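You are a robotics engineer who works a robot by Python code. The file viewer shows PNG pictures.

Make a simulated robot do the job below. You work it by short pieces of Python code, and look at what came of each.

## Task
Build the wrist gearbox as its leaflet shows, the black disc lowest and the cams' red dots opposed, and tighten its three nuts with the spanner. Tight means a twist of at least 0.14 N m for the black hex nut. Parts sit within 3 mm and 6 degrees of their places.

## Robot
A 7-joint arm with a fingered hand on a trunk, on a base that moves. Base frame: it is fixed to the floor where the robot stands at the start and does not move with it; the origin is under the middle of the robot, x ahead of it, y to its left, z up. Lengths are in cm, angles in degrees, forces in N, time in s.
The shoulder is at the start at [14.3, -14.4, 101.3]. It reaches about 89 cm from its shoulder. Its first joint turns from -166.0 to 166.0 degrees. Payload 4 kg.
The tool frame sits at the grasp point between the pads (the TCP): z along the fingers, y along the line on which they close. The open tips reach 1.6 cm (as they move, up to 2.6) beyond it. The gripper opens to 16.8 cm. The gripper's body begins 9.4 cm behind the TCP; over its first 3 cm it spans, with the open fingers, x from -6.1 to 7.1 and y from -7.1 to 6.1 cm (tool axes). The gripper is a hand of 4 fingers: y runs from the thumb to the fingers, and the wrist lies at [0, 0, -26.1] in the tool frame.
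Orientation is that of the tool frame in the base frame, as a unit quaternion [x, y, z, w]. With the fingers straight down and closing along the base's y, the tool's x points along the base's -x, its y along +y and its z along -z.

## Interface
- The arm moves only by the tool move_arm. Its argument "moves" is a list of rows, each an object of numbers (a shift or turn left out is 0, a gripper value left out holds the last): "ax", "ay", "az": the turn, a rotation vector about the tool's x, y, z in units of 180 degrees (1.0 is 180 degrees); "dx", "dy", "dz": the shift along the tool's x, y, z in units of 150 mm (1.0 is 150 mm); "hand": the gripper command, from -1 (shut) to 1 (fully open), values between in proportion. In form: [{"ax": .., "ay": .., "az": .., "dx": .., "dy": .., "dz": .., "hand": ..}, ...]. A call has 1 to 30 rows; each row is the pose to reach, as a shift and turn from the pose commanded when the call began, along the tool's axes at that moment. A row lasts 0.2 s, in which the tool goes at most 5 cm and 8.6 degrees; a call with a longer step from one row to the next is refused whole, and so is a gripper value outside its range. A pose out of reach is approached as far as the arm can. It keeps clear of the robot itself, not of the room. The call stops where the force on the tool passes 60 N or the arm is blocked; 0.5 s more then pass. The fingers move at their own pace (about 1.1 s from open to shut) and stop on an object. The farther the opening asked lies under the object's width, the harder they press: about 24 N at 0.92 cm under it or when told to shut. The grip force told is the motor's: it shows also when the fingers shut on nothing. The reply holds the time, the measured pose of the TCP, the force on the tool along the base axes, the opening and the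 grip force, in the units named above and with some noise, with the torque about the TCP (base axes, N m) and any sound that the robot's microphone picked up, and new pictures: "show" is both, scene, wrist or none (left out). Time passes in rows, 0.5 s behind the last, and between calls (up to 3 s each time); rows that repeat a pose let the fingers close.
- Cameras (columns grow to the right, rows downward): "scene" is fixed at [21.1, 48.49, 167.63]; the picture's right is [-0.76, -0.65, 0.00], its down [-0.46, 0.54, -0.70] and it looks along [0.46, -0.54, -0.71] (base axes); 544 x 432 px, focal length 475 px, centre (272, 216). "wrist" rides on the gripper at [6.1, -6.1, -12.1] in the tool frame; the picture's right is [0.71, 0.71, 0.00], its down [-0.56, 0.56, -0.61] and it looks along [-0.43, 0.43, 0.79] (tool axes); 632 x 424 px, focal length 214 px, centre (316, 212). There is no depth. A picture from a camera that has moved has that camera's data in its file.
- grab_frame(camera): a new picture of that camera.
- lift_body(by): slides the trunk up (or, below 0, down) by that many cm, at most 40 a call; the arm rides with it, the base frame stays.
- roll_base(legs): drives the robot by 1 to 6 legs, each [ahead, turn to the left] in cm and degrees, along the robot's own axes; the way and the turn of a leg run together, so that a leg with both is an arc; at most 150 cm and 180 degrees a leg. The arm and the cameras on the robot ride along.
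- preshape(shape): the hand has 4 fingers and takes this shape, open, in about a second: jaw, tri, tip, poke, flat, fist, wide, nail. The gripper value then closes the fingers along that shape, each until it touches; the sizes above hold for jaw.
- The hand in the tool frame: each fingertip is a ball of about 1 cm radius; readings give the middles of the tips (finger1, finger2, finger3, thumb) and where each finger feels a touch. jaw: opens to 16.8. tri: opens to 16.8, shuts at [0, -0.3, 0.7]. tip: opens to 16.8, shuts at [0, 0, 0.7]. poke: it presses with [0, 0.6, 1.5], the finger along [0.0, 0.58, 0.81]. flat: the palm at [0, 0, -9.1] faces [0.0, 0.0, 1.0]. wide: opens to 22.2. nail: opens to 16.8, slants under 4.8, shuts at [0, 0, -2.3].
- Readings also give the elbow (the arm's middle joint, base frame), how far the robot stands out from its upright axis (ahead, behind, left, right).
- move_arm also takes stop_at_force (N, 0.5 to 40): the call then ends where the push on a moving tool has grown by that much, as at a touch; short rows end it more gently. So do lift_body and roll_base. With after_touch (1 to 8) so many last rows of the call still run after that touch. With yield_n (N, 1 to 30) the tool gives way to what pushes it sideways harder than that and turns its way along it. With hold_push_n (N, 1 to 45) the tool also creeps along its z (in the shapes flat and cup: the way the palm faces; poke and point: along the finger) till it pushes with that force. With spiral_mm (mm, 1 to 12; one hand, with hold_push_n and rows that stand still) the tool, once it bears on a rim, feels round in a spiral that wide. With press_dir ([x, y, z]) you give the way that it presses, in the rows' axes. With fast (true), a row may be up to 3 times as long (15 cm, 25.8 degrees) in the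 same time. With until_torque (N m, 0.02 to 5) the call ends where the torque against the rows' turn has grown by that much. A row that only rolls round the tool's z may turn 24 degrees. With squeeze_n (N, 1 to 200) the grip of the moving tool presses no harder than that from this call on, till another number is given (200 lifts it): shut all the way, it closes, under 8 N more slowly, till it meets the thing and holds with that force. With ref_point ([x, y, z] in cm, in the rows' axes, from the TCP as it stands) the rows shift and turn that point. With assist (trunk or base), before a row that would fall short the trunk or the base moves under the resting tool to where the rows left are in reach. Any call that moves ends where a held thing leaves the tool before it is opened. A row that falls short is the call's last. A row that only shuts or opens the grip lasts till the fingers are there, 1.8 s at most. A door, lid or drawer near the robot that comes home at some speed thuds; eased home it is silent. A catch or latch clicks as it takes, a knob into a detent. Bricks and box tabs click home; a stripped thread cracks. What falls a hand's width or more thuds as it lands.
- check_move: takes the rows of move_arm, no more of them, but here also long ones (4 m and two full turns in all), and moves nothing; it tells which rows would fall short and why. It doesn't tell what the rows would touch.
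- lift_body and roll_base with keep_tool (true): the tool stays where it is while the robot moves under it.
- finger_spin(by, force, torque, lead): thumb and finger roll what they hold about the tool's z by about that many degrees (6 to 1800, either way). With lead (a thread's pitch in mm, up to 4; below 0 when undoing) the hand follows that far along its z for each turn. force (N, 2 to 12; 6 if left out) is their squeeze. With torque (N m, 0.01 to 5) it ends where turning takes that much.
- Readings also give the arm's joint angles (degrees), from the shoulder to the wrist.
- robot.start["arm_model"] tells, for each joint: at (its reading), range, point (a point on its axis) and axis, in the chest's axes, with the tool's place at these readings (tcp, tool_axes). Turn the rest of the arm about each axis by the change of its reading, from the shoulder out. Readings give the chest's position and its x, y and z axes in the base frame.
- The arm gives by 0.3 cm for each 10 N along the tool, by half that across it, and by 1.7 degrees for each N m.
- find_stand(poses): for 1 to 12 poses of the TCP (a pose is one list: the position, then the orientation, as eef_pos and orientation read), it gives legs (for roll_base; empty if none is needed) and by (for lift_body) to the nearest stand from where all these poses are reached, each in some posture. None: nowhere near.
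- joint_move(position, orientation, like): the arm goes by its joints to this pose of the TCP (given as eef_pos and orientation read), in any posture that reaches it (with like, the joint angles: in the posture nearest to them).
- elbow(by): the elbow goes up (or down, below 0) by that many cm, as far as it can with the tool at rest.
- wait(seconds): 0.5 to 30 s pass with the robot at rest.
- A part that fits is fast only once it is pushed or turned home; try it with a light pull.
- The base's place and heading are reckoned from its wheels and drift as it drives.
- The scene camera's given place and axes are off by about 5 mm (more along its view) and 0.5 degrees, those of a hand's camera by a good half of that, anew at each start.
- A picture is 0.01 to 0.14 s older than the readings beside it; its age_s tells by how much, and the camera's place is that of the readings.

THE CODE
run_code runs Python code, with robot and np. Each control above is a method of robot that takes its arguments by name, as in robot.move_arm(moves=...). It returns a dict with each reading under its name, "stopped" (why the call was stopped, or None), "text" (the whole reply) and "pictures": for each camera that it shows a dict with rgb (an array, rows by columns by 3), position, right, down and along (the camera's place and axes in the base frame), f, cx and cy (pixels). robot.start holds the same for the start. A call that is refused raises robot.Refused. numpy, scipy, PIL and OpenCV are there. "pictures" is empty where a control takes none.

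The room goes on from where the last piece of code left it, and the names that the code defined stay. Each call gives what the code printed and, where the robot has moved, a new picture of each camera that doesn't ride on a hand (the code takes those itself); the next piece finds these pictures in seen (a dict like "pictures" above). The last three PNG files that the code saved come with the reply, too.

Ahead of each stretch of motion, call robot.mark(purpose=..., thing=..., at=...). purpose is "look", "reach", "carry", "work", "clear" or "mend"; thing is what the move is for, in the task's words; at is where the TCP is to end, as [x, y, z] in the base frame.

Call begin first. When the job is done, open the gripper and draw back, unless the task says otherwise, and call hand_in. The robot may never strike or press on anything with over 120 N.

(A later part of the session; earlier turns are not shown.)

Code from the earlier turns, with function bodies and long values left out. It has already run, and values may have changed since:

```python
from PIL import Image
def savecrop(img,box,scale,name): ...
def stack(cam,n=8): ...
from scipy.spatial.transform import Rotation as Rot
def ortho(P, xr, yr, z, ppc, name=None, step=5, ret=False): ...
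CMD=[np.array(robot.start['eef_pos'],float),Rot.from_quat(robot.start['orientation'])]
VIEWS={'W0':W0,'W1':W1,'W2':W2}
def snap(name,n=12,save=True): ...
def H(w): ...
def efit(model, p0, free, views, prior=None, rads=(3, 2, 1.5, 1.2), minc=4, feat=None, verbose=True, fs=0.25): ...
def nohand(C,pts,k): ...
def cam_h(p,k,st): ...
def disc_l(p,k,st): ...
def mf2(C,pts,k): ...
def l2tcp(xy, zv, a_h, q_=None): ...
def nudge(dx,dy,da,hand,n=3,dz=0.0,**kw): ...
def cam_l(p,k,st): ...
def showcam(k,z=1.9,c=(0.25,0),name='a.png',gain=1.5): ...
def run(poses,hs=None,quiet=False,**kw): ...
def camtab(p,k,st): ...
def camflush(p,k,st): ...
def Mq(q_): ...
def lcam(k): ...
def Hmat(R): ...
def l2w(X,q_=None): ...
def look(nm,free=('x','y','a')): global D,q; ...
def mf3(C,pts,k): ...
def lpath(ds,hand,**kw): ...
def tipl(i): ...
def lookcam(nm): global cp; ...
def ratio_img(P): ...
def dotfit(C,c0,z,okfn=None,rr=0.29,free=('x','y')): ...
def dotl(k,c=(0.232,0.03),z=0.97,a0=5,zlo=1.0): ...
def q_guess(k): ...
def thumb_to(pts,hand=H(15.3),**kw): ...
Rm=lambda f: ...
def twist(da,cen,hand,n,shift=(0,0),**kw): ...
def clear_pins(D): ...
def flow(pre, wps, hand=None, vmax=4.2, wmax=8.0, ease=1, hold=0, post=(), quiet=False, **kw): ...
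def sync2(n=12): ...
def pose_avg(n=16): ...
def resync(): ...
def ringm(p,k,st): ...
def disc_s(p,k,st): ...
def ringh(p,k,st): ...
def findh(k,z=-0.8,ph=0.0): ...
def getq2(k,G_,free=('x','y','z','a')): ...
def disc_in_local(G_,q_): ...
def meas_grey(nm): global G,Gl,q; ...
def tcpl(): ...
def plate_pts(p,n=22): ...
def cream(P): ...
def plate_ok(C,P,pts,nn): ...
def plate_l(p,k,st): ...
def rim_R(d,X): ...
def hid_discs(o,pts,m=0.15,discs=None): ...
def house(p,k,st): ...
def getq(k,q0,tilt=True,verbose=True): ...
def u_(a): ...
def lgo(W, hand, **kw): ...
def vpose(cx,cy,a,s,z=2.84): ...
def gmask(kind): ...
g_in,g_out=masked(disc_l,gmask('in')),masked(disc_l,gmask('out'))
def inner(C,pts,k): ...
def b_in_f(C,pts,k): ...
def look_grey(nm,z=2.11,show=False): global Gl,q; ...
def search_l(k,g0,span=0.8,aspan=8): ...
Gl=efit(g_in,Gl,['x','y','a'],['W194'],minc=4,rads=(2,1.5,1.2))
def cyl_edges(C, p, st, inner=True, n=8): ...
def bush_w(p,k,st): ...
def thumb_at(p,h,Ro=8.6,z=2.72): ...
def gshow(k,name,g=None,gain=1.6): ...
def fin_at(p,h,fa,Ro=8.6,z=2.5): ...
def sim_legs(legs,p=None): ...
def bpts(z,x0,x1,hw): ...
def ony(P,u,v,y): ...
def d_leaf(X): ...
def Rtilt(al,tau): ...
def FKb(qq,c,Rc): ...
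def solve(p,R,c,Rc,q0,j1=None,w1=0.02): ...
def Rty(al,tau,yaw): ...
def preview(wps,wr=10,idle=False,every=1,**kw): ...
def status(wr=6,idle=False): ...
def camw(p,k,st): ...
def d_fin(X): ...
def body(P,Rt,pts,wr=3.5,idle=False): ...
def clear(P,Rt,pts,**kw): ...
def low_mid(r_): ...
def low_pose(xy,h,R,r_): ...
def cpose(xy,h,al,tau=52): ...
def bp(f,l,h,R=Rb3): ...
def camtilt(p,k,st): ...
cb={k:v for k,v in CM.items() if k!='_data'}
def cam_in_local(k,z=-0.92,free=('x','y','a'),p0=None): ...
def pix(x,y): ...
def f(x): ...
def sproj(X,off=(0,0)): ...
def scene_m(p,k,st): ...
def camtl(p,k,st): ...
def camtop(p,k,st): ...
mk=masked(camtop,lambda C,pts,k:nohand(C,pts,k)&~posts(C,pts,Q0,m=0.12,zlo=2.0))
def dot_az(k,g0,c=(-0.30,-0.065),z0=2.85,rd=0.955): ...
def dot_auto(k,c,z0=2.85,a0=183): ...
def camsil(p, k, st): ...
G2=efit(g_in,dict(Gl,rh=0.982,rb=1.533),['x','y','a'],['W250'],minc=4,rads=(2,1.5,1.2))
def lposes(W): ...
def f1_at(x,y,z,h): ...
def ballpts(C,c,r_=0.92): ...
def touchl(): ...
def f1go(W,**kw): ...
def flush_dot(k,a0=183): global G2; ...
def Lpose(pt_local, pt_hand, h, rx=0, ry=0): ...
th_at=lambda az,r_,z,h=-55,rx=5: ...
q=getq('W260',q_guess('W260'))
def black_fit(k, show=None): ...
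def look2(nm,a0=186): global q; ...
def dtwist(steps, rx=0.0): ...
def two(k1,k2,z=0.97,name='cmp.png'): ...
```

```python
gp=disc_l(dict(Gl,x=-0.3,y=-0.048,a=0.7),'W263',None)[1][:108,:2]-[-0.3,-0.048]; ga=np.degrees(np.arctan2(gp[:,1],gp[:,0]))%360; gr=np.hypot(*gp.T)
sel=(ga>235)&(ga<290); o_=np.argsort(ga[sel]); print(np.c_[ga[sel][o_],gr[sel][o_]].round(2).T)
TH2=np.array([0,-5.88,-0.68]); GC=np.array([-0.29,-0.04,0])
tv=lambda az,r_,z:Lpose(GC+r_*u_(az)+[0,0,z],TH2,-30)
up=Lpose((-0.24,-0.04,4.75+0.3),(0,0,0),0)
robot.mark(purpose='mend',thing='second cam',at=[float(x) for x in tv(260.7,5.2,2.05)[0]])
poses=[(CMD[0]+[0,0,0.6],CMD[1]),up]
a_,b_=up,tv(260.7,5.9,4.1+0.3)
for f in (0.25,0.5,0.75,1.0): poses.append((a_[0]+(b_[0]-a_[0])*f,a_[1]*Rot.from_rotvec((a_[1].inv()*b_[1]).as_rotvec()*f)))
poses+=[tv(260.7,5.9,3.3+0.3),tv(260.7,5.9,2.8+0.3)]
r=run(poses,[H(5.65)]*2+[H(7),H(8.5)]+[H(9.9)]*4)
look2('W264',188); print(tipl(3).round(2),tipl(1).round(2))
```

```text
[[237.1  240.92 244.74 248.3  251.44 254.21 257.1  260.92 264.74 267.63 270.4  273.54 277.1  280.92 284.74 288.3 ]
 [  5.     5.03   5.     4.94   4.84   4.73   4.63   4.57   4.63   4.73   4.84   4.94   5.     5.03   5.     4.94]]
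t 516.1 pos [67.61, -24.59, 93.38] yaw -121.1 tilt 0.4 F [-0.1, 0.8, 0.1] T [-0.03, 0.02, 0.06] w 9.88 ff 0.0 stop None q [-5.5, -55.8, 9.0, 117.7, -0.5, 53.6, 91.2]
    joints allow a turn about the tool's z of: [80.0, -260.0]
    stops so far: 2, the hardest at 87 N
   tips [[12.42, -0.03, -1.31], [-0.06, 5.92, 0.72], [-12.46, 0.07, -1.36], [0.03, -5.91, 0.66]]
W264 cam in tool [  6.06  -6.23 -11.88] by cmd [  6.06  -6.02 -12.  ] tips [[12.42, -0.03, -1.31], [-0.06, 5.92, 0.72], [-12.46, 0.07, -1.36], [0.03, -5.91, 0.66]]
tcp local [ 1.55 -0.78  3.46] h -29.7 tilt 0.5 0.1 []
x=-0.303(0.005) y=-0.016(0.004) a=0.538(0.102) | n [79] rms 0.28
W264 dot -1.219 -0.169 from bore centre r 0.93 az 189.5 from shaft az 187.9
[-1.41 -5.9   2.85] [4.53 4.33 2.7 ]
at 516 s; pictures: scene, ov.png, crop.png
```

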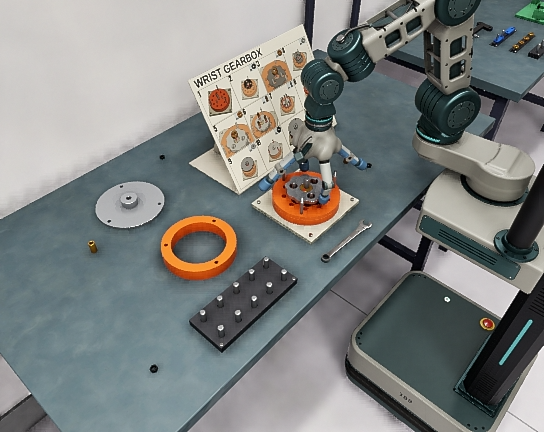

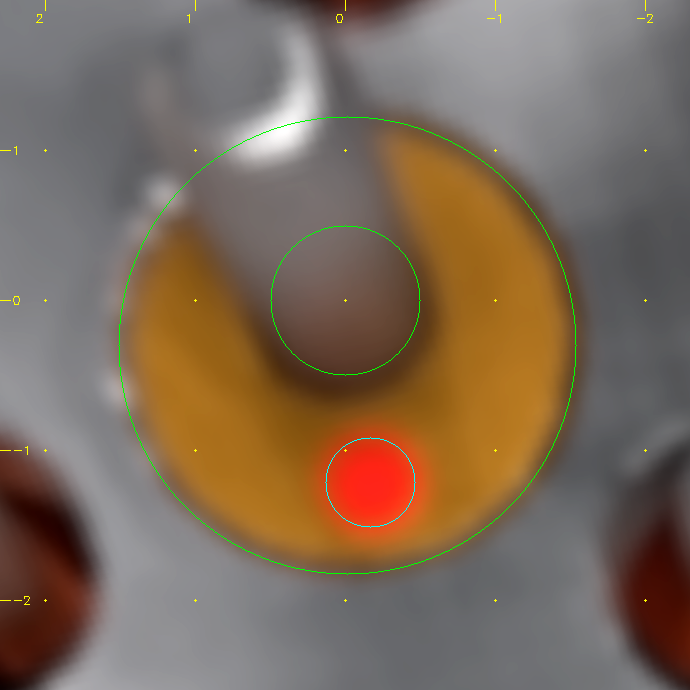

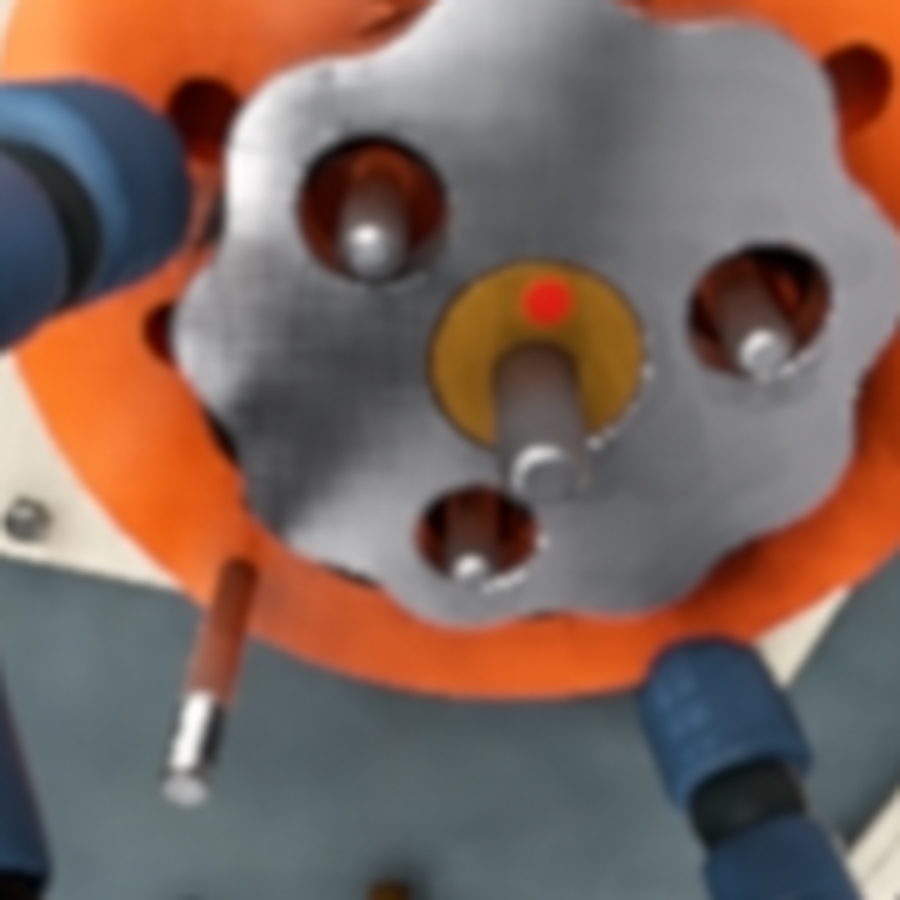

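```python
def thgo(W,**kw):
    t=tipl(3); return lpath([tuple(GC+w[1]*u_(w[0])+[0,0,w[2]]-t) for w in W],None,**kw)
robot.mark(purpose='work',thing='second cam',at=[float(x) for x in CMD[0]])
W=[(260,5.95,2.45),(260.5,5.85,2.1),(260.5,5.65,2.08),(260.5,5.5,2.08),(260.3,5.37,2.08),(259.5,5.27,2.08),(258.3,5.25,2.08),(257.1,5.25,2.08),(255.9,5.25,2.08)]
r=thgo(W,stop_at_force=8)
look2('W265',185); t=tipl(3)-GC; print('thumb az %.1f R %.2f z %.2f'%(np.degrees(np.arctan2(t[1],t[0]))%360,np.hypot(t[0],t[1]),t[2]))
```

```text
t 518.4 pos [68.28, -24.48, 92.62] yaw -121.0 tilt 0.4 F [-1.4, -0.1, 1.0] T [-0.03, -0.01, 0.06] w 9.97 ff 0.2 stop None q [-5.3, -54.8, 10.8, 117.0, -0.5, 52.4, 89.9]
    touch: [-, -, -, [0.28, -5.34, 0.74]]
    joints allow a turn about the tool's z of: [90.0, -260.0]
    stops so far: 2, the hardest at 87 N
   tips [[12.42, -0.03, -1.31], [-0.06, 5.92, 0.72], [-12.46, 0.07, -1.36], [-0.02, -6.04, 0.71]]
W265 cam in tool [  6.35  -6.06 -11.98] by cmd [  6.26  -5.94 -12.11] tips [[12.42, -0.03, -1.31], [-0.06, 5.92, 0.72], [-12.46, 0.07, -1.36], [-0.02, -6.04, 0.71]]
tcp local [1.5  0.01 2.7 ] h -29.5 tilt 0.6 0.0 [None, None, None, array([-1.38, -4.5 ,  2.01])]
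x=-0.278(0.005) y=0.024(0.005) a=-1.590(0.118) | n [82] rms 0.32
W265 dot -1.214 -0.125 from bore centre r 0.95 az 189.1 from shaft az 185.9
thumb az 257.3 R 5.35 z 2.05
at 518 s; pictures: scene, ov.png, crop.png
```

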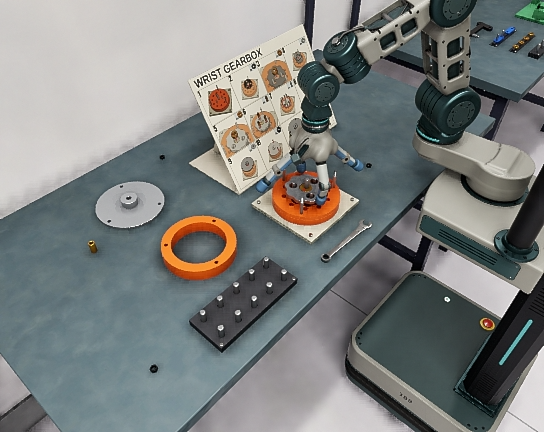

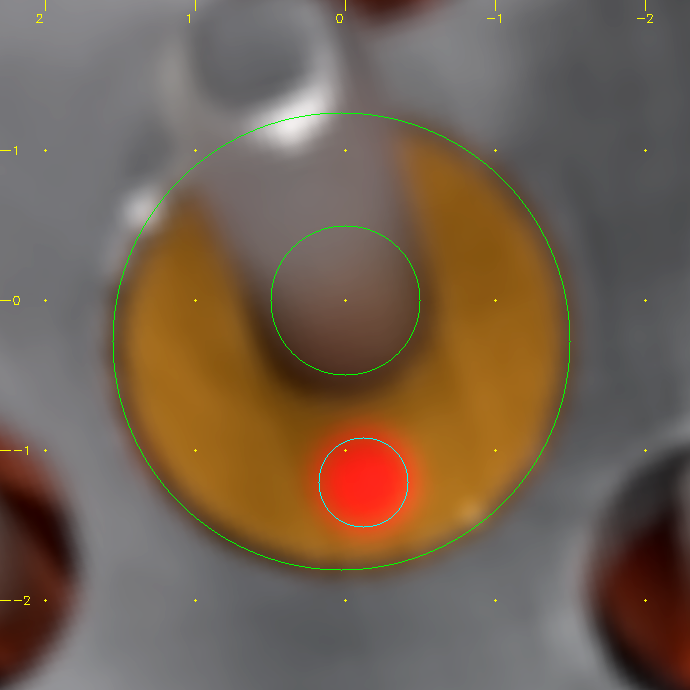

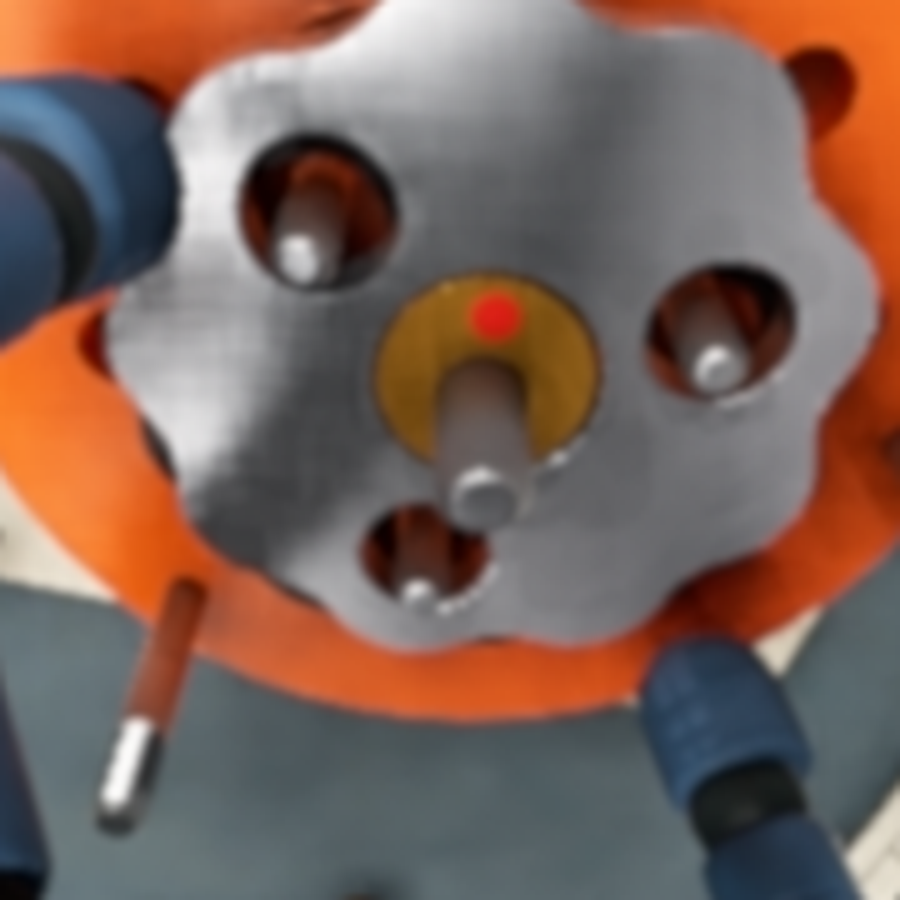

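```python
def thstep(daz,dr,n=3,az=257,**kw):
    tg=u_(az+90)*np.radians(daz)*5.4; rd=u_(az)*dr
    return lpath([tuple(rd*min(1,(i+1)/2)+tg*(i+1)/n) for i in range(n)],None,**kw)
def thinfo():
    t=tipl(3)-GC; print('thumb az %.1f R %.2f z %.2f'%(np.degrees(np.arctan2(t[1],t[0]))%360,np.hypot(t[0],t[1]),t[2]))
    cf=efit(mk,dict(cb,x=G2['x'],y=G2['y'],z=2.0,a=184,tx=0,ty=0,r=1.49),['x','y','a'],[list(VIEWS)[-1]],rads=(2,1.5,1.2),minc=4)
thstep(-3.0,-0.1,3,256)
look2('W266',183); thinfo()
```

```text
t 519.3 pos [68.43, -24.35, 92.57] yaw -121.0 tilt 0.4 F [-1.6, -0.5, 1.1] T [-0.07, 0.01, 0.07] w 9.94 ff 0.0 stop None q [-5.5, -54.6, 11.2, 116.6, -0.5, 52.5, 89.8]
    touch: [-, -, -, [0.25, -5.48, 0.71]]
    joints allow a turn about the tool's z of: [90.0, -260.0]
    stops so far: 2, the hardest at 87 N
   tips [[12.42, -0.03, -1.31], [-0.06, 5.92, 0.72], [-12.46, 0.07, -1.36], [-0.02, -5.94, 0.66]]
W266 cam in tool [  6.3   -6.21 -12.03] by cmd [  6.1   -6.05 -12.11] tips [[12.42, -0.03, -1.31], [-0.06, 5.92, 0.72], [-12.46, 0.07, -1.36], [-0.02, -5.94, 0.66]]
tcp local [1.27 0.14 2.7 ] h -29.6 tilt 0.5 0.0 [None, None, None, array([-1.66, -4.5 ,  2.03])]
x=-0.254(0.005) y=0.026(0.005) a=-3.379(0.110) | n [78] rms 0.29
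W266 dot -1.227 -0.088 from bore centre r 0.98 az 186.7 from shaft az 184.1
thumb az 254.8 R 5.18 z 2.09
x=-0.220(0.006) y=0.048(0.008) a=187.589(0.694) | n [58] rms 0.32
at 519 s; pictures: scene, ov.png, crop.png
```

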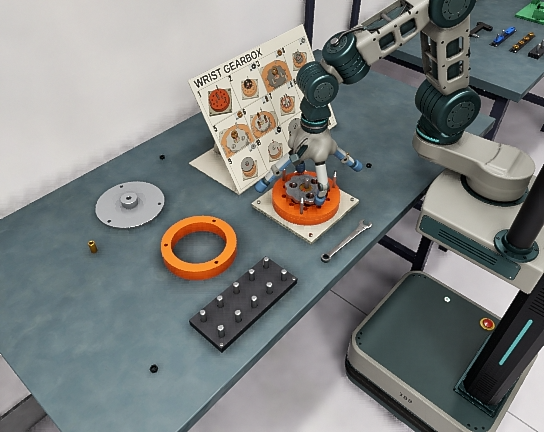

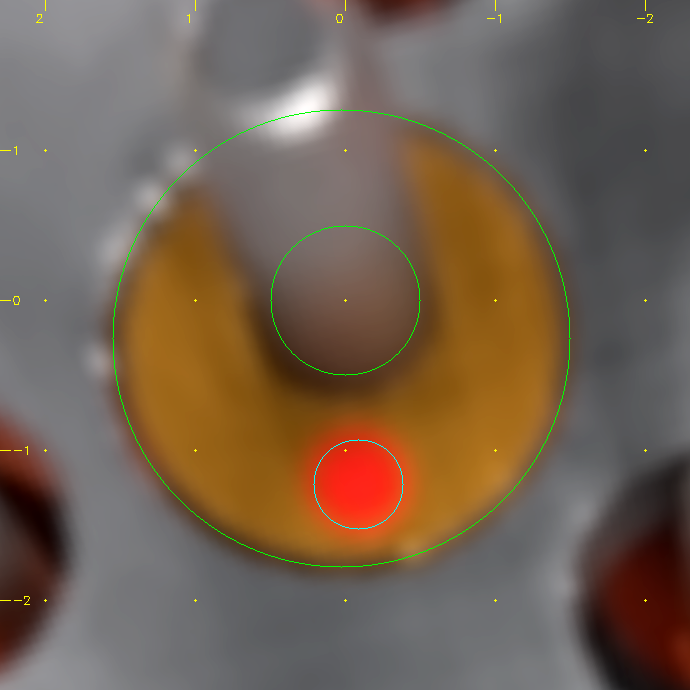

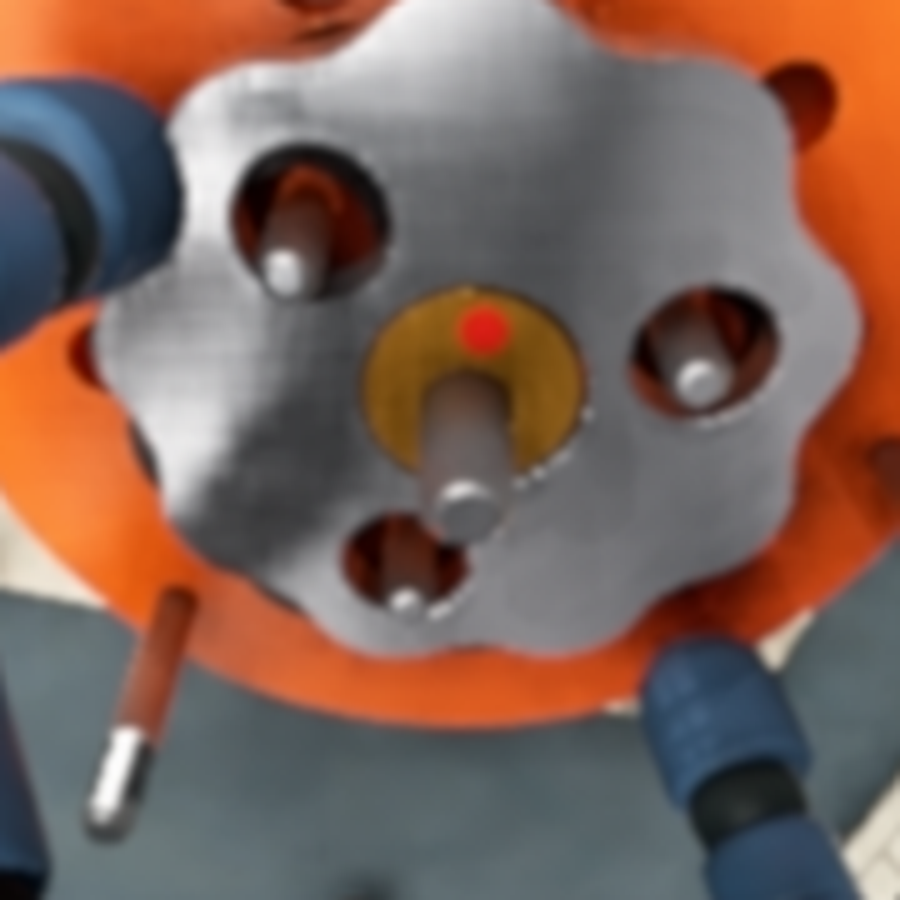

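```python
thstep(-2.4,-0.12,3,254)
look2('W267',183); thinfo()
```

```text
t 520.4 pos [68.51, -24.11, 92.53] yaw -120.8 tilt 0.5 F [-1.7, -0.3, 0.1] T [-0.04, 0.04, 0.09] w 10.06 ff 0.0 stop None q [-5.7, -54.2, 11.6, 115.9, -0.6, 52.8, 89.7]
    touch: [-, -, -, [0.21, -5.54, 0.76]]
    joints allow a turn about the tool's z of: [90.0, -260.0]
    stops so far: 2, the hardest at 87 N
   tips [[12.42, -0.03, -1.31], [-0.06, 5.92, 0.72], [-12.46, 0.07, -1.36], [0.02, -5.96, 0.71]]
W267 cam in tool [  6.21  -6.12 -12.07] by cmd [  6.01  -6.09 -12.11] tips [[12.42, -0.03, -1.31], [-0.06, 5.92, 0.72], [-12.46, 0.07, -1.36], [0.02, -5.96, 0.71]]
tcp local [1.04 0.29 2.73] h -29.5 tilt 0.6 0.1 [None, None, None, array([-1.87, -4.43,  2.03])]
x=-0.251(0.006) y=0.027(0.006) a=1.264(0.213) | n [47] rms 0.29
W267 dot -1.188 -0.012 from bore centre r 0.94 az 182.4 from shaft az 180.6
thumb az 251.5 R 5.12 z 2.08
x=-0.247(0.007) y=0.073(0.006) a=185.059(0.662) | n [62] rms 0.32
at 520 s; pictures: scene, ov.png, crop.png
```

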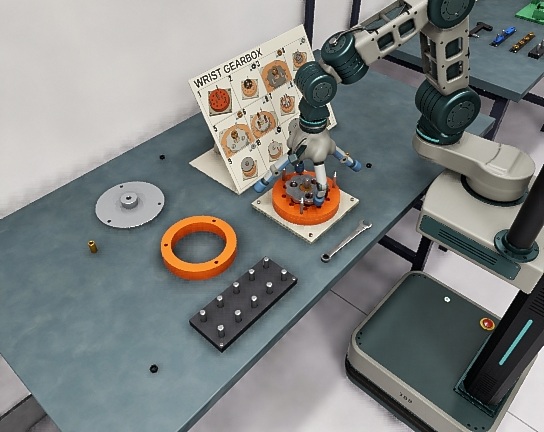

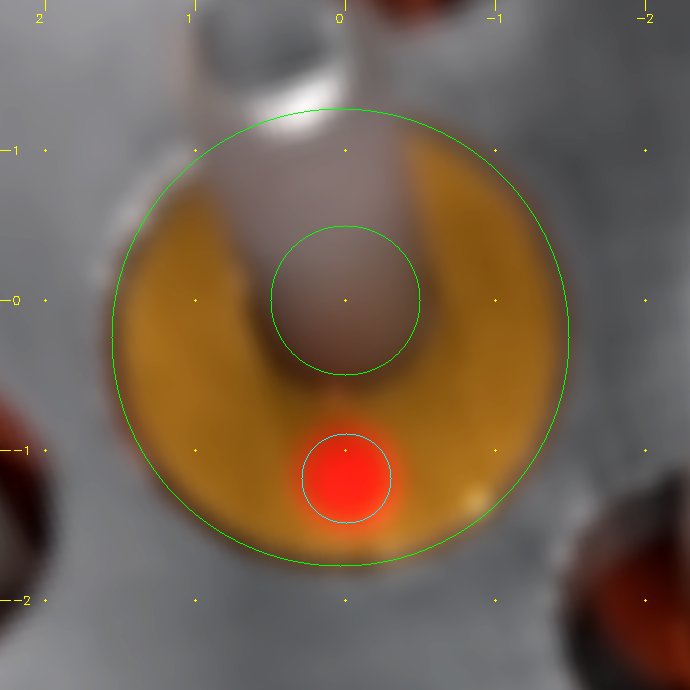

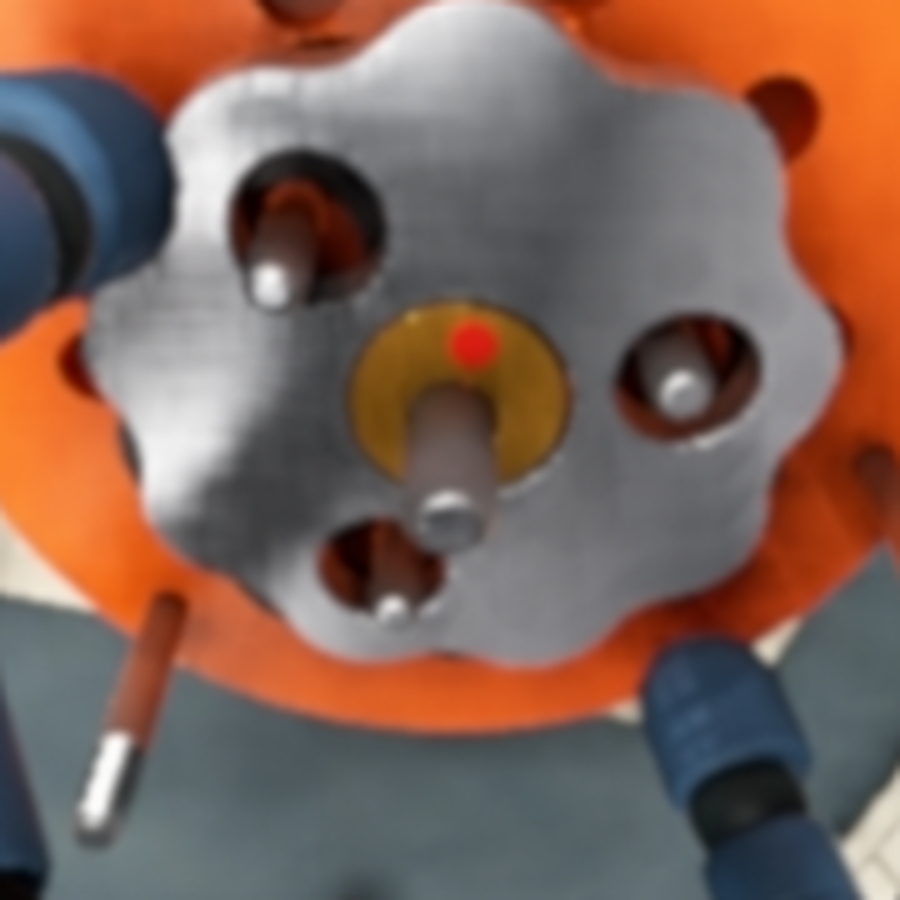

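```python
def flush_dot(k,a0=183,ga=None):
    global G2
    best=None
    for a_ in ([ga] if ga is not None else (-6,-3,0,3)):
        g_=efit(g_in,dict(Gl,x=-0.27,y=0,a=a_,rh=0.982,rb=1.533),['x','y','a'],[k],minc=4,rads=(2.5,2,1.5,1.2),verbose=False); n_=g_['_data'][0][3].sum()
        if best is None or n_>best[0]: best=(n_,g_)
    G2=best[1]; print('disc %.3f %.3f %.2f n %d'%(G2['x'],G2['y'],G2['a'],best[0]))
    C=lcam(k); p_=dotfit(C,np.array([-0.28,0,2.0])+0.955*u_(a0),2.0,rr=0.305,okfn=lambda C,pts:nohand(C,pts,k)); v=np.array([p_['x']-G2['x'],p_['y']-G2['y']])
    print(k,'dot',round(p_['x'],3),round(p_['y'],3),'from bore centre r %.2f az %.1f'%(np.linalg.norm(v),np.degrees(np.arctan2(v[1],v[0]))%360),'from shaft az %.1f'%(np.degrees(np.arctan2(p_['y'],p_['x']))%360))
flush_dot('W267')
thstep(4.5,0.08,4,253)
look2('W268',183); thinfo()
```

```text
disc -0.264 0.049 -7.07 n 88
W267 dot -1.188 -0.012 from bore centre r 0.93 az 183.8 from shaft az 180.6
t 521.7 pos [68.26, -24.39, 92.57] yaw -120.9 tilt 0.4 F [-1.1, 1.2, 0.0] T [0.04, -0.01, 0.03] w 9.9 ff 0.1 stop None q [-5.4, -54.6, 11.1, 116.7, -0.5, 52.4, 89.8]
    touch: [-, -, -, [0.09, -5.44, 0.71]]
    joints allow a turn about the tool's z of: [90.0, -260.0]
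    stops so far: 2, the hardest at 87 N
   tips [[12.42, -0.03, -1.31], [-0.06, 5.92, 0.72], [-12.46, 0.07, -1.36], [-0.02, -5.88, 0.71]]
W268 cam in tool [  6.31  -5.88 -11.96] by cmd [  6.16  -5.94 -12.04] tips [[12.42, -0.03, -1.31], [-0.06, 5.92, 0.72], [-12.46, 0.07, -1.36], [-0.02, -5.88, 0.71]]
tcp local [1.34 0.15 2.65] h -29.6 tilt 0.5 -0.0 [None, None, None, array([-1.42, -4.54,  1.98])]
disc -0.251 0.028 -3.17 n 79
W268 dot -1.218 -0.061 from bore centre r 0.97 az 185.2 from shaft az 182.9
thumb az 255.7 R 5.09 z 1.99
x=-0.219(0.005) y=0.015(0.007) a=185.174(0.714) | n [62] rms 0.31
at 522 s; pictures: scene, crop.png
```

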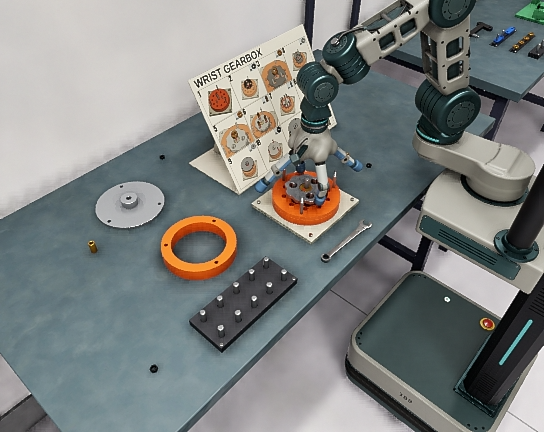

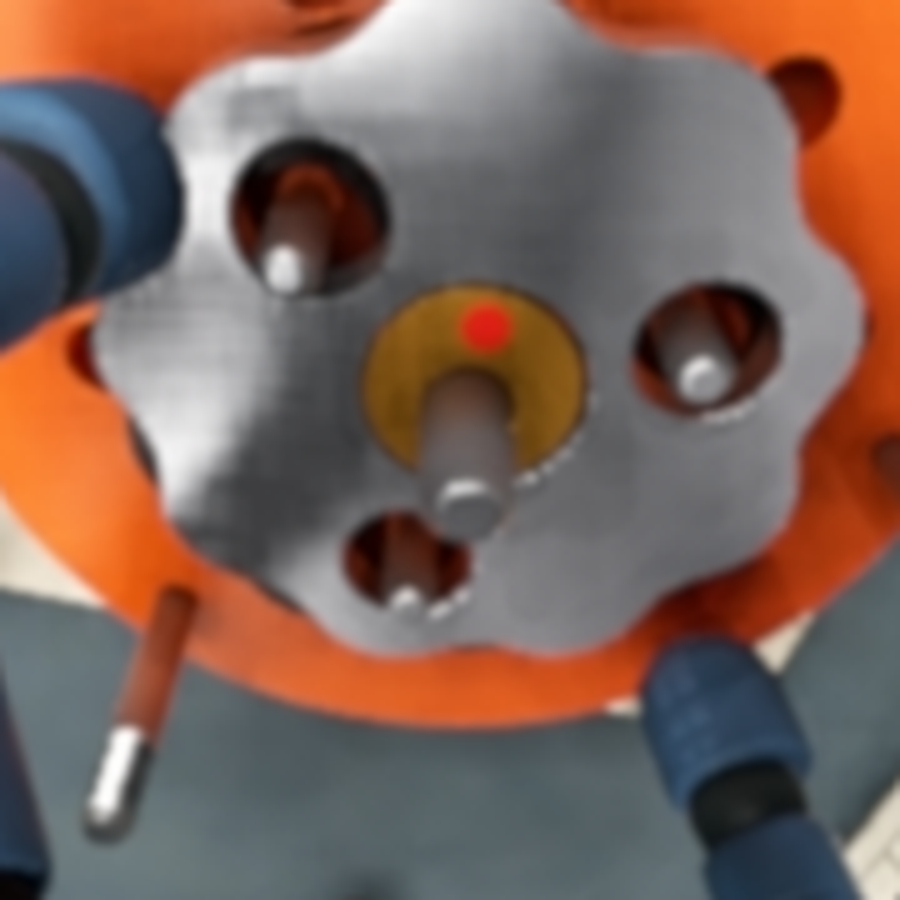

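```python
def tharc(az0,az1,dr,step=1.3,R0=5.15,**kw):
    n=int(np.ceil(abs(az1-az0)/step)); a0=R0*u_(az0)
    return lpath([tuple((R0+dr*min(1,(i+1)/2))*u_(az0+(az1-az0)*(i+1)/n)-a0) for i in range(n)],None,**kw)
tharc(255.7,263.2,0.06)
look2('W269',186); thinfo()
```

```text
t 523.3 pos [68.29, -25.07, 92.58] yaw -120.9 tilt 0.5 F [-0.7, 0.9, 0.8] T [0.03, 0.0, -0.01] w 9.94 ff 0.1 stop None q [-4.8, -55.1, 10.0, 118.1, -0.5, 52.1, 89.7]
    touch: [-, -, -, [0.03, -5.43, 0.73]]
    joints allow a turn about the tool's z of: [90.0, -260.0]
    stops so far: 2, the hardest at 87 N
   tips [[12.42, -0.03, -1.31], [-0.06, 5.92, 0.72], [-12.46, 0.07, -1.36], [-0.01, -6.03, 0.69]]
W269 cam in tool [  6.17  -6.22 -11.98] by cmd [  6.13  -6.04 -12.06] tips [[12.42, -0.03, -1.31], [-0.06, 5.92, 0.72], [-12.46, 0.07, -1.36], [-0.01, -6.03, 0.69]]
tcp local [ 2.04 -0.03  2.68] h -29.6 tilt 0.6 0.0 [None, None, None, array([-0.67, -4.74,  2.01])]
disc -0.224 0.051 0.38 n 89
W269 dot -1.193 -0.074 from bore centre r 0.98 az 187.4 from shaft az 183.6
thumb az 263.0 R 5.28 z 2.05
x=-0.265(0.006) y=0.076(0.006) a=189.439(0.608) | n [63] rms 0.33
at 523 s; pictures: scene, crop.png
```

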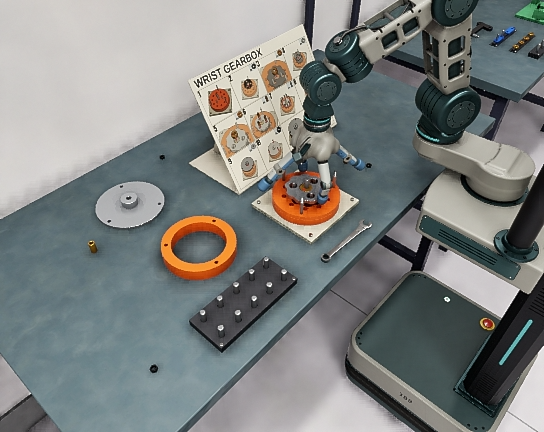

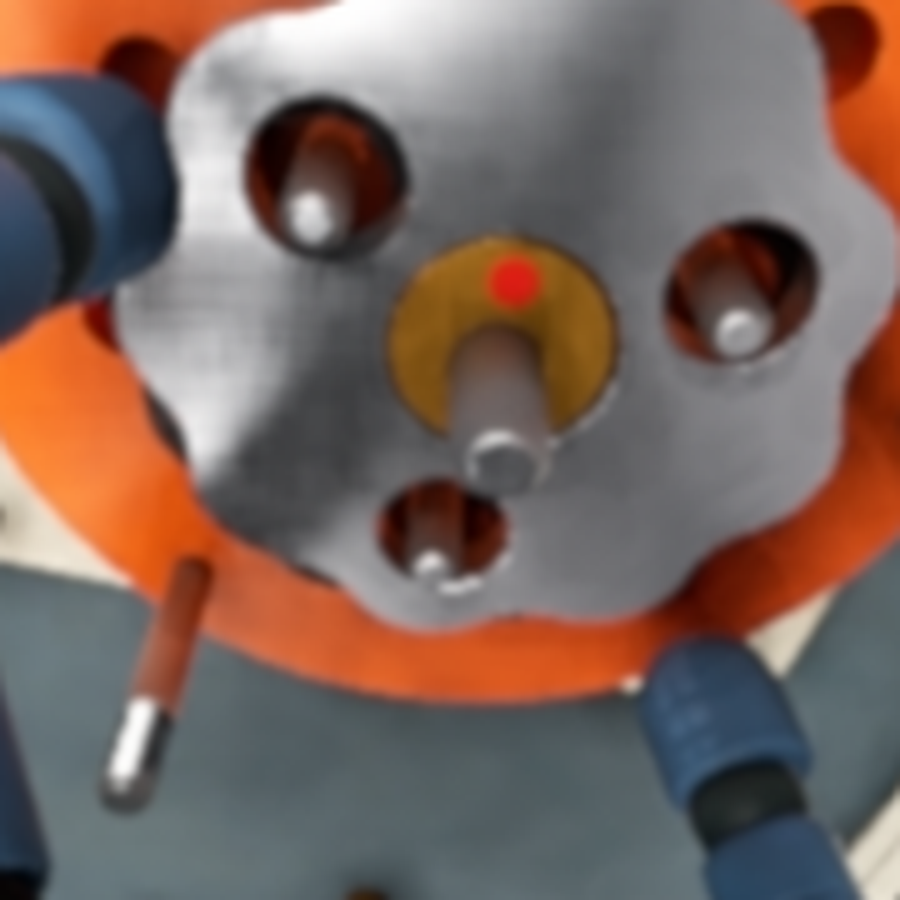

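```python
tharc(263,251.2,-0.16)
look2('W270',179); thinfo()
```

```text
t 525.7 pos [68.45, -24.16, 92.43] yaw -120.9 tilt 0.4 F [-1.8, 0.5, 0.2] T [0.02, 0.0, 0.07] w 9.94 ff 0.0 stop None q [-5.7, -54.3, 11.4, 116.4, -0.5, 52.3, 89.8]
    touch: [-, -, -, [0.18, -5.54, 0.53]]
    joints allow a turn about the tool's z of: [90.0, -260.0]
    stops so far: 2, the hardest at 87 N
   tips [[12.42, -0.03, -1.31], [-0.06, 5.92, 0.72], [-12.46, 0.07, -1.36], [0.04, -5.93, 0.49]]
W270 cam in tool [  6.21  -6.   -11.98] by cmd [  5.98  -6.03 -11.92] tips [[12.42, -0.03, -1.31], [-0.06, 5.92, 0.72], [-12.46, 0.07, -1.36], [0.04, -5.93, 0.49]]
tcp local [1.13 0.27 2.63] h -29.6 tilt 0.5 -0.1 [None, None, None, array([-1.77, -4.46,  2.15])]
disc -0.241 0.078 -5.35 n 78
W270 dot -1.194 0.144 from bore centre r 0.96 az 176.0 from shaft az 173.1
thumb az 252.2 R 5.07 z 2.19
x=-0.230(0.006) y=0.091(0.006) a=177.499(0.643) | n [62] rms 0.29
at 526 s; pictures: scene, crop.png
```

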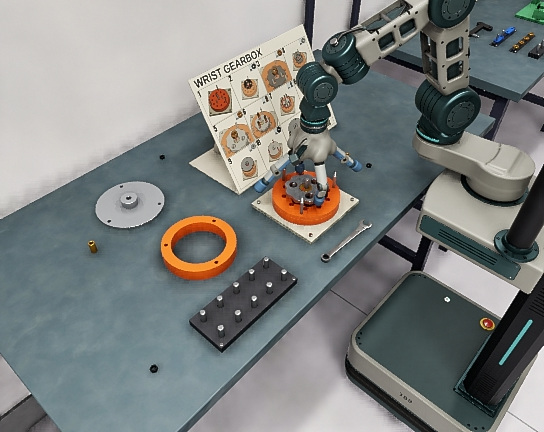

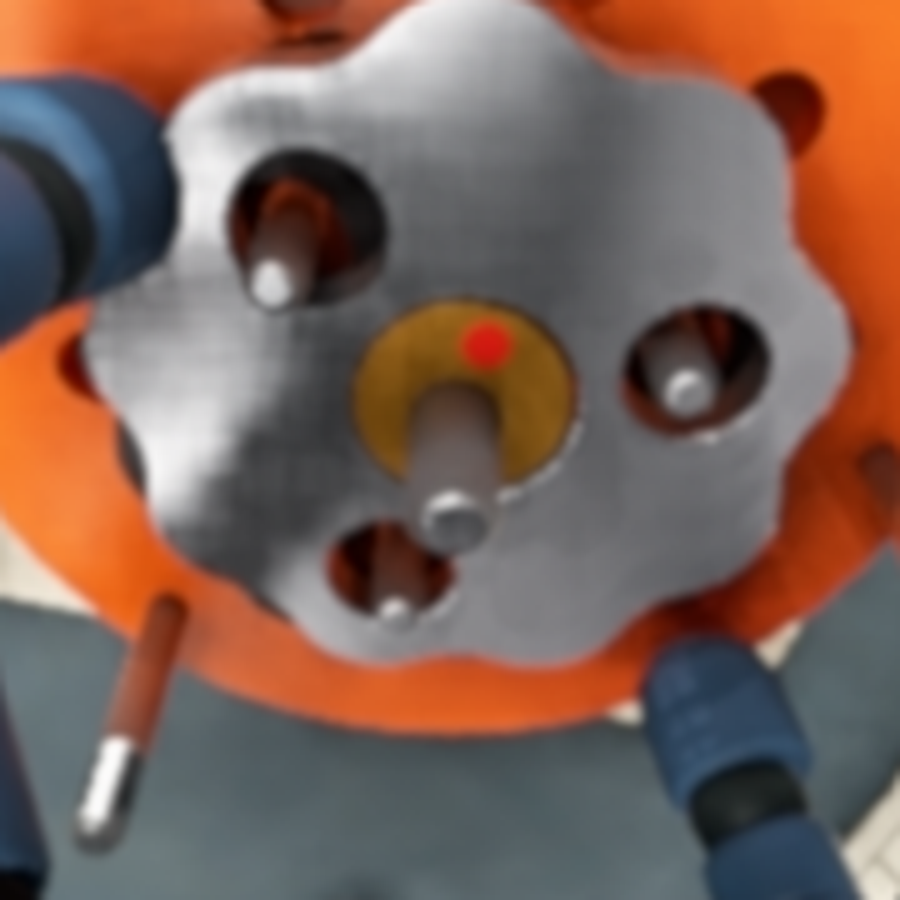

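```python
tharc(252.2,259.2,0.08)
look2('W271',178); thinfo()
```

```text
t 527.4 pos [68.29, -24.81, 92.58] yaw -121.2 tilt 0.4 F [-0.3, 0.1, -0.3] T [0.04, 0.01, -0.03] w 9.95 ff 0.1 stop None q [-5.3, -54.6, 10.5, 117.4, -0.5, 52.4, 89.7]
    touch: [-, -, -, [-0.03, -5.39, 0.59]]
    joints allow a turn about the tool's z of: [90.0, -260.0]
    stops so far: 2, the hardest at 87 N
   tips [[12.42, -0.03, -1.31], [-0.06, 5.92, 0.72], [-12.46, 0.07, -1.36], [0.04, -5.93, 0.49]]
W271 cam in tool [  6.22  -6.14 -12.  ] by cmd [  6.    -6.03 -12.08] tips [[12.42, -0.03, -1.31], [-0.06, 5.92, 0.72], [-12.46, 0.07, -1.36], [0.04, -5.93, 0.49]]
tcp local [1.71 0.07 2.71] h -29.6 tilt 0.6 0.0 [None, None, None, array([-0.94, -4.63,  2.17])]
disc -0.274 0.071 -2.43 n 84
W271 dot -1.207 0.108 from bore centre r 0.93 az 177.7 from shaft az 174.9
thumb az 259.0 R 5.12 z 2.28
x=-0.239(0.006) y=0.085(0.006) a=177.673(0.663) | n [64] rms 0.32
at 527 s; pictures: scene, crop.png
```

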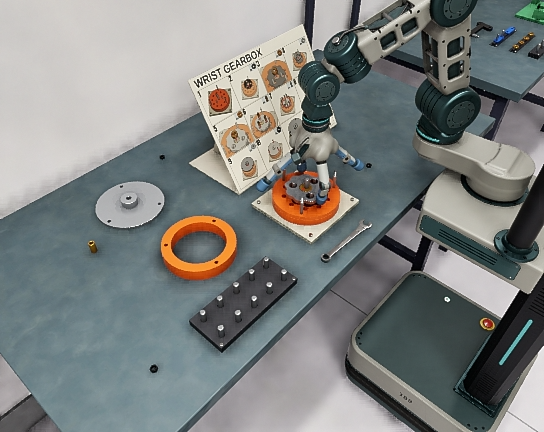

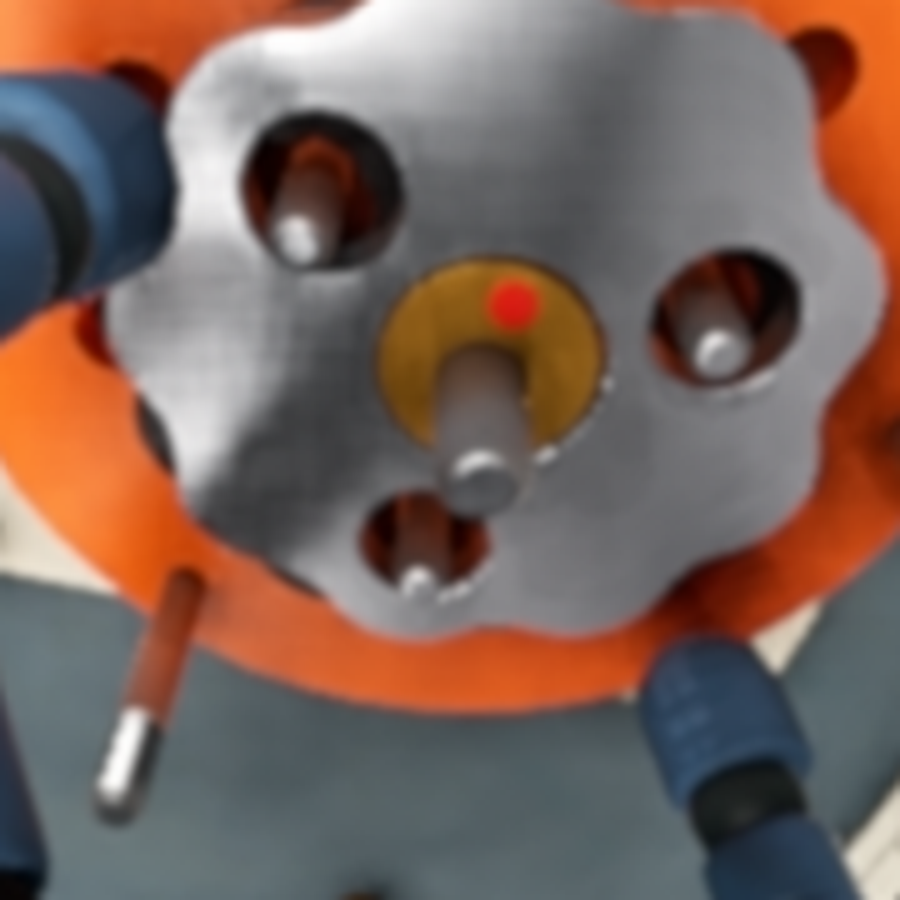

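```python
tharc(259,261.6,-0.02)
look2('W272',178); thinfo()
```

```text
t 528.4 pos [68.22, -25.01, 92.52] yaw -121.1 tilt 0.5 F [-2.0, 0.9, 0.7] T [0.08, 0.09, -0.04] w 10.0 ff 0.1 stop None q [-5.0, -54.7, 10.2, 117.8, -0.6, 52.3, 89.7]
    touch: [-, -, -, [-0.02, -5.37, 0.72]]
    joints allow a turn about the tool's z of: [90.0, -260.0]
    stops so far: 2, the hardest at 87 N
   tips [[12.42, -0.03, -1.31], [-0.06, 5.92, 0.72], [-12.46, 0.07, -1.36], [0.04, -5.96, 0.71]]
W272 cam in tool [  6.27  -6.16 -12.06] by cmd [  6.05  -6.08 -12.09] tips [[12.42, -0.03, -1.31], [-0.06, 5.92, 0.72], [-12.46, 0.07, -1.36], [0.04, -5.96, 0.71]]
tcp local [1.9  0.05 2.73] h -29.6 tilt 0.7 0.0 [None, None, None, array([-0.74, -4.64,  2.07])]
disc -0.238 0.090 -2.15 n 87
W272 dot -1.173 0.191 from bore centre r 0.94 az 173.8 from shaft az 170.7
thumb az 261.2 R 5.14 z 2.09
x=-0.245(0.006) y=0.112(0.006) a=175.564(0.633) | n [64] rms 0.34
at 528 s; pictures: scene, crop.png
```

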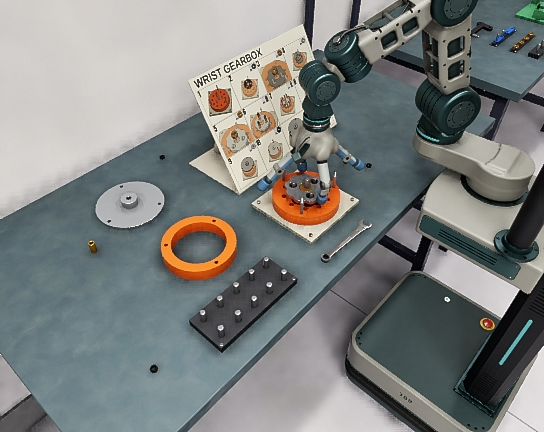

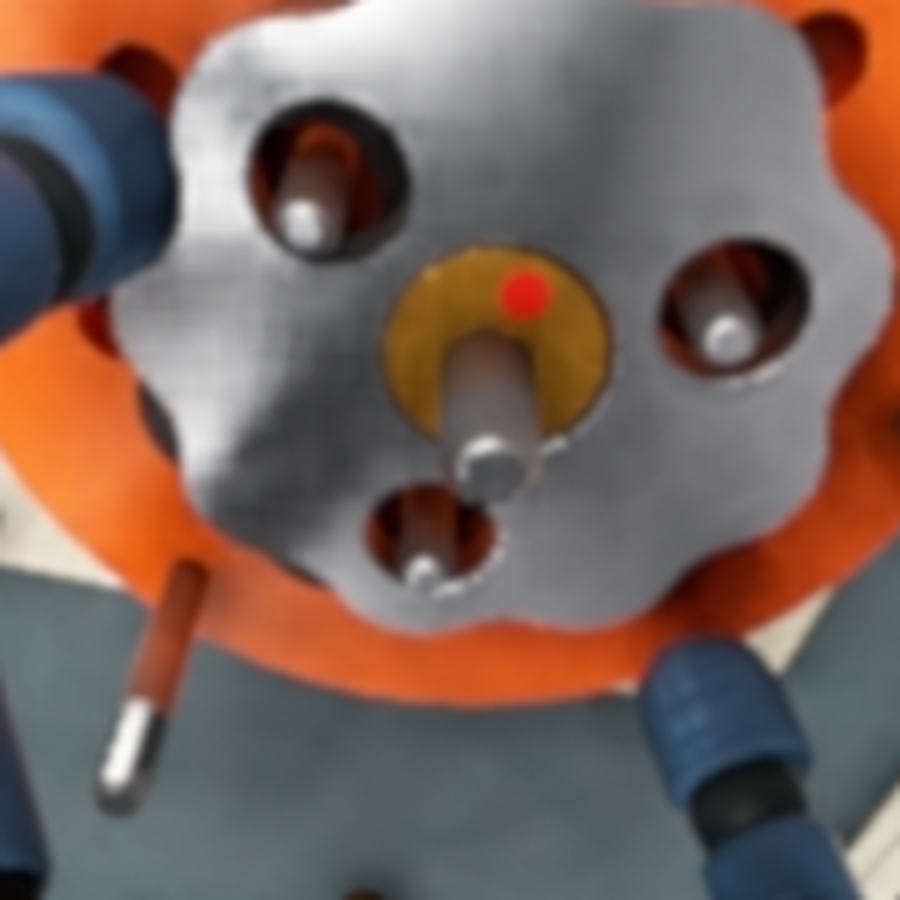

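```python
F2=np.array([0,5.92,-0.70]); DC=np.array([G2['x'],G2['y'],0])
c_f=DC+4.8*u_(108)+0.92*u_(81); print(c_f)
t=tcpl(); out=0.7*u_(262)
W=[tuple(t+out*0.5)+(-29.6,),tuple(t+out+[0,0,0.4])+(-29.6,),tuple(t+out+[0,0,2.4])+(-29.6,)]
pre=lposes(W)
st_=c_f+0.55*u_(95)
wps=[Lpose((1.6,-0.4,7.4),(0,0,0),-22),Lpose(st_+[0,0,6.7],F2,22),Lpose(st_+[0,0,2.9],F2,27)]
robot.mark(purpose='mend',thing='grey disc',at=[float(x) for x in wps[-1][0]])
r=flow(pre,wps,hand=None,vmax=2.0,wmax=8,ease=1,stop_at_force=8)
look2('W273',175); print(tipl(1).round(2),tipl(3).round(2))
```

```text
[-1.58  5.56  0.  ]
t 533.3 pos [69.15, -24.14, 93.39] yaw -64.7 tilt 0.8 F [-0.7, 0.1, 0.4] T [-0.01, 0.01, -0.04] w 9.91 ff 0.0 stop None q [-2.6, -58.3, 12.9, 112.3, 0.9, 55.3, 33.2]
    joints allow a turn about the tool's z of: [140.0, -200.0]
    stops so far: 2, the hardest at 87 N
W273 cam in tool [  6.03  -5.99 -11.94] by cmd [  5.94  -5.98 -11.93] tips [[12.42, -0.03, -1.31], [-0.06, 5.92, 0.72], [-12.46, 0.07, -1.36], [0.06, -5.92, 0.69]]
tcp local [1.16 0.91 3.56] h 26.8 tilt 0.1 0.5 []
disc -0.224 0.090 -1.81 n 89
W273 dot -1.189 0.203 from bore centre r 0.97 az 173.4 from shaft az 170.3
[-1.45  6.22  2.84] [ 3.78 -4.4   2.88]
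at 533 s; pictures: scene, crop.png
```

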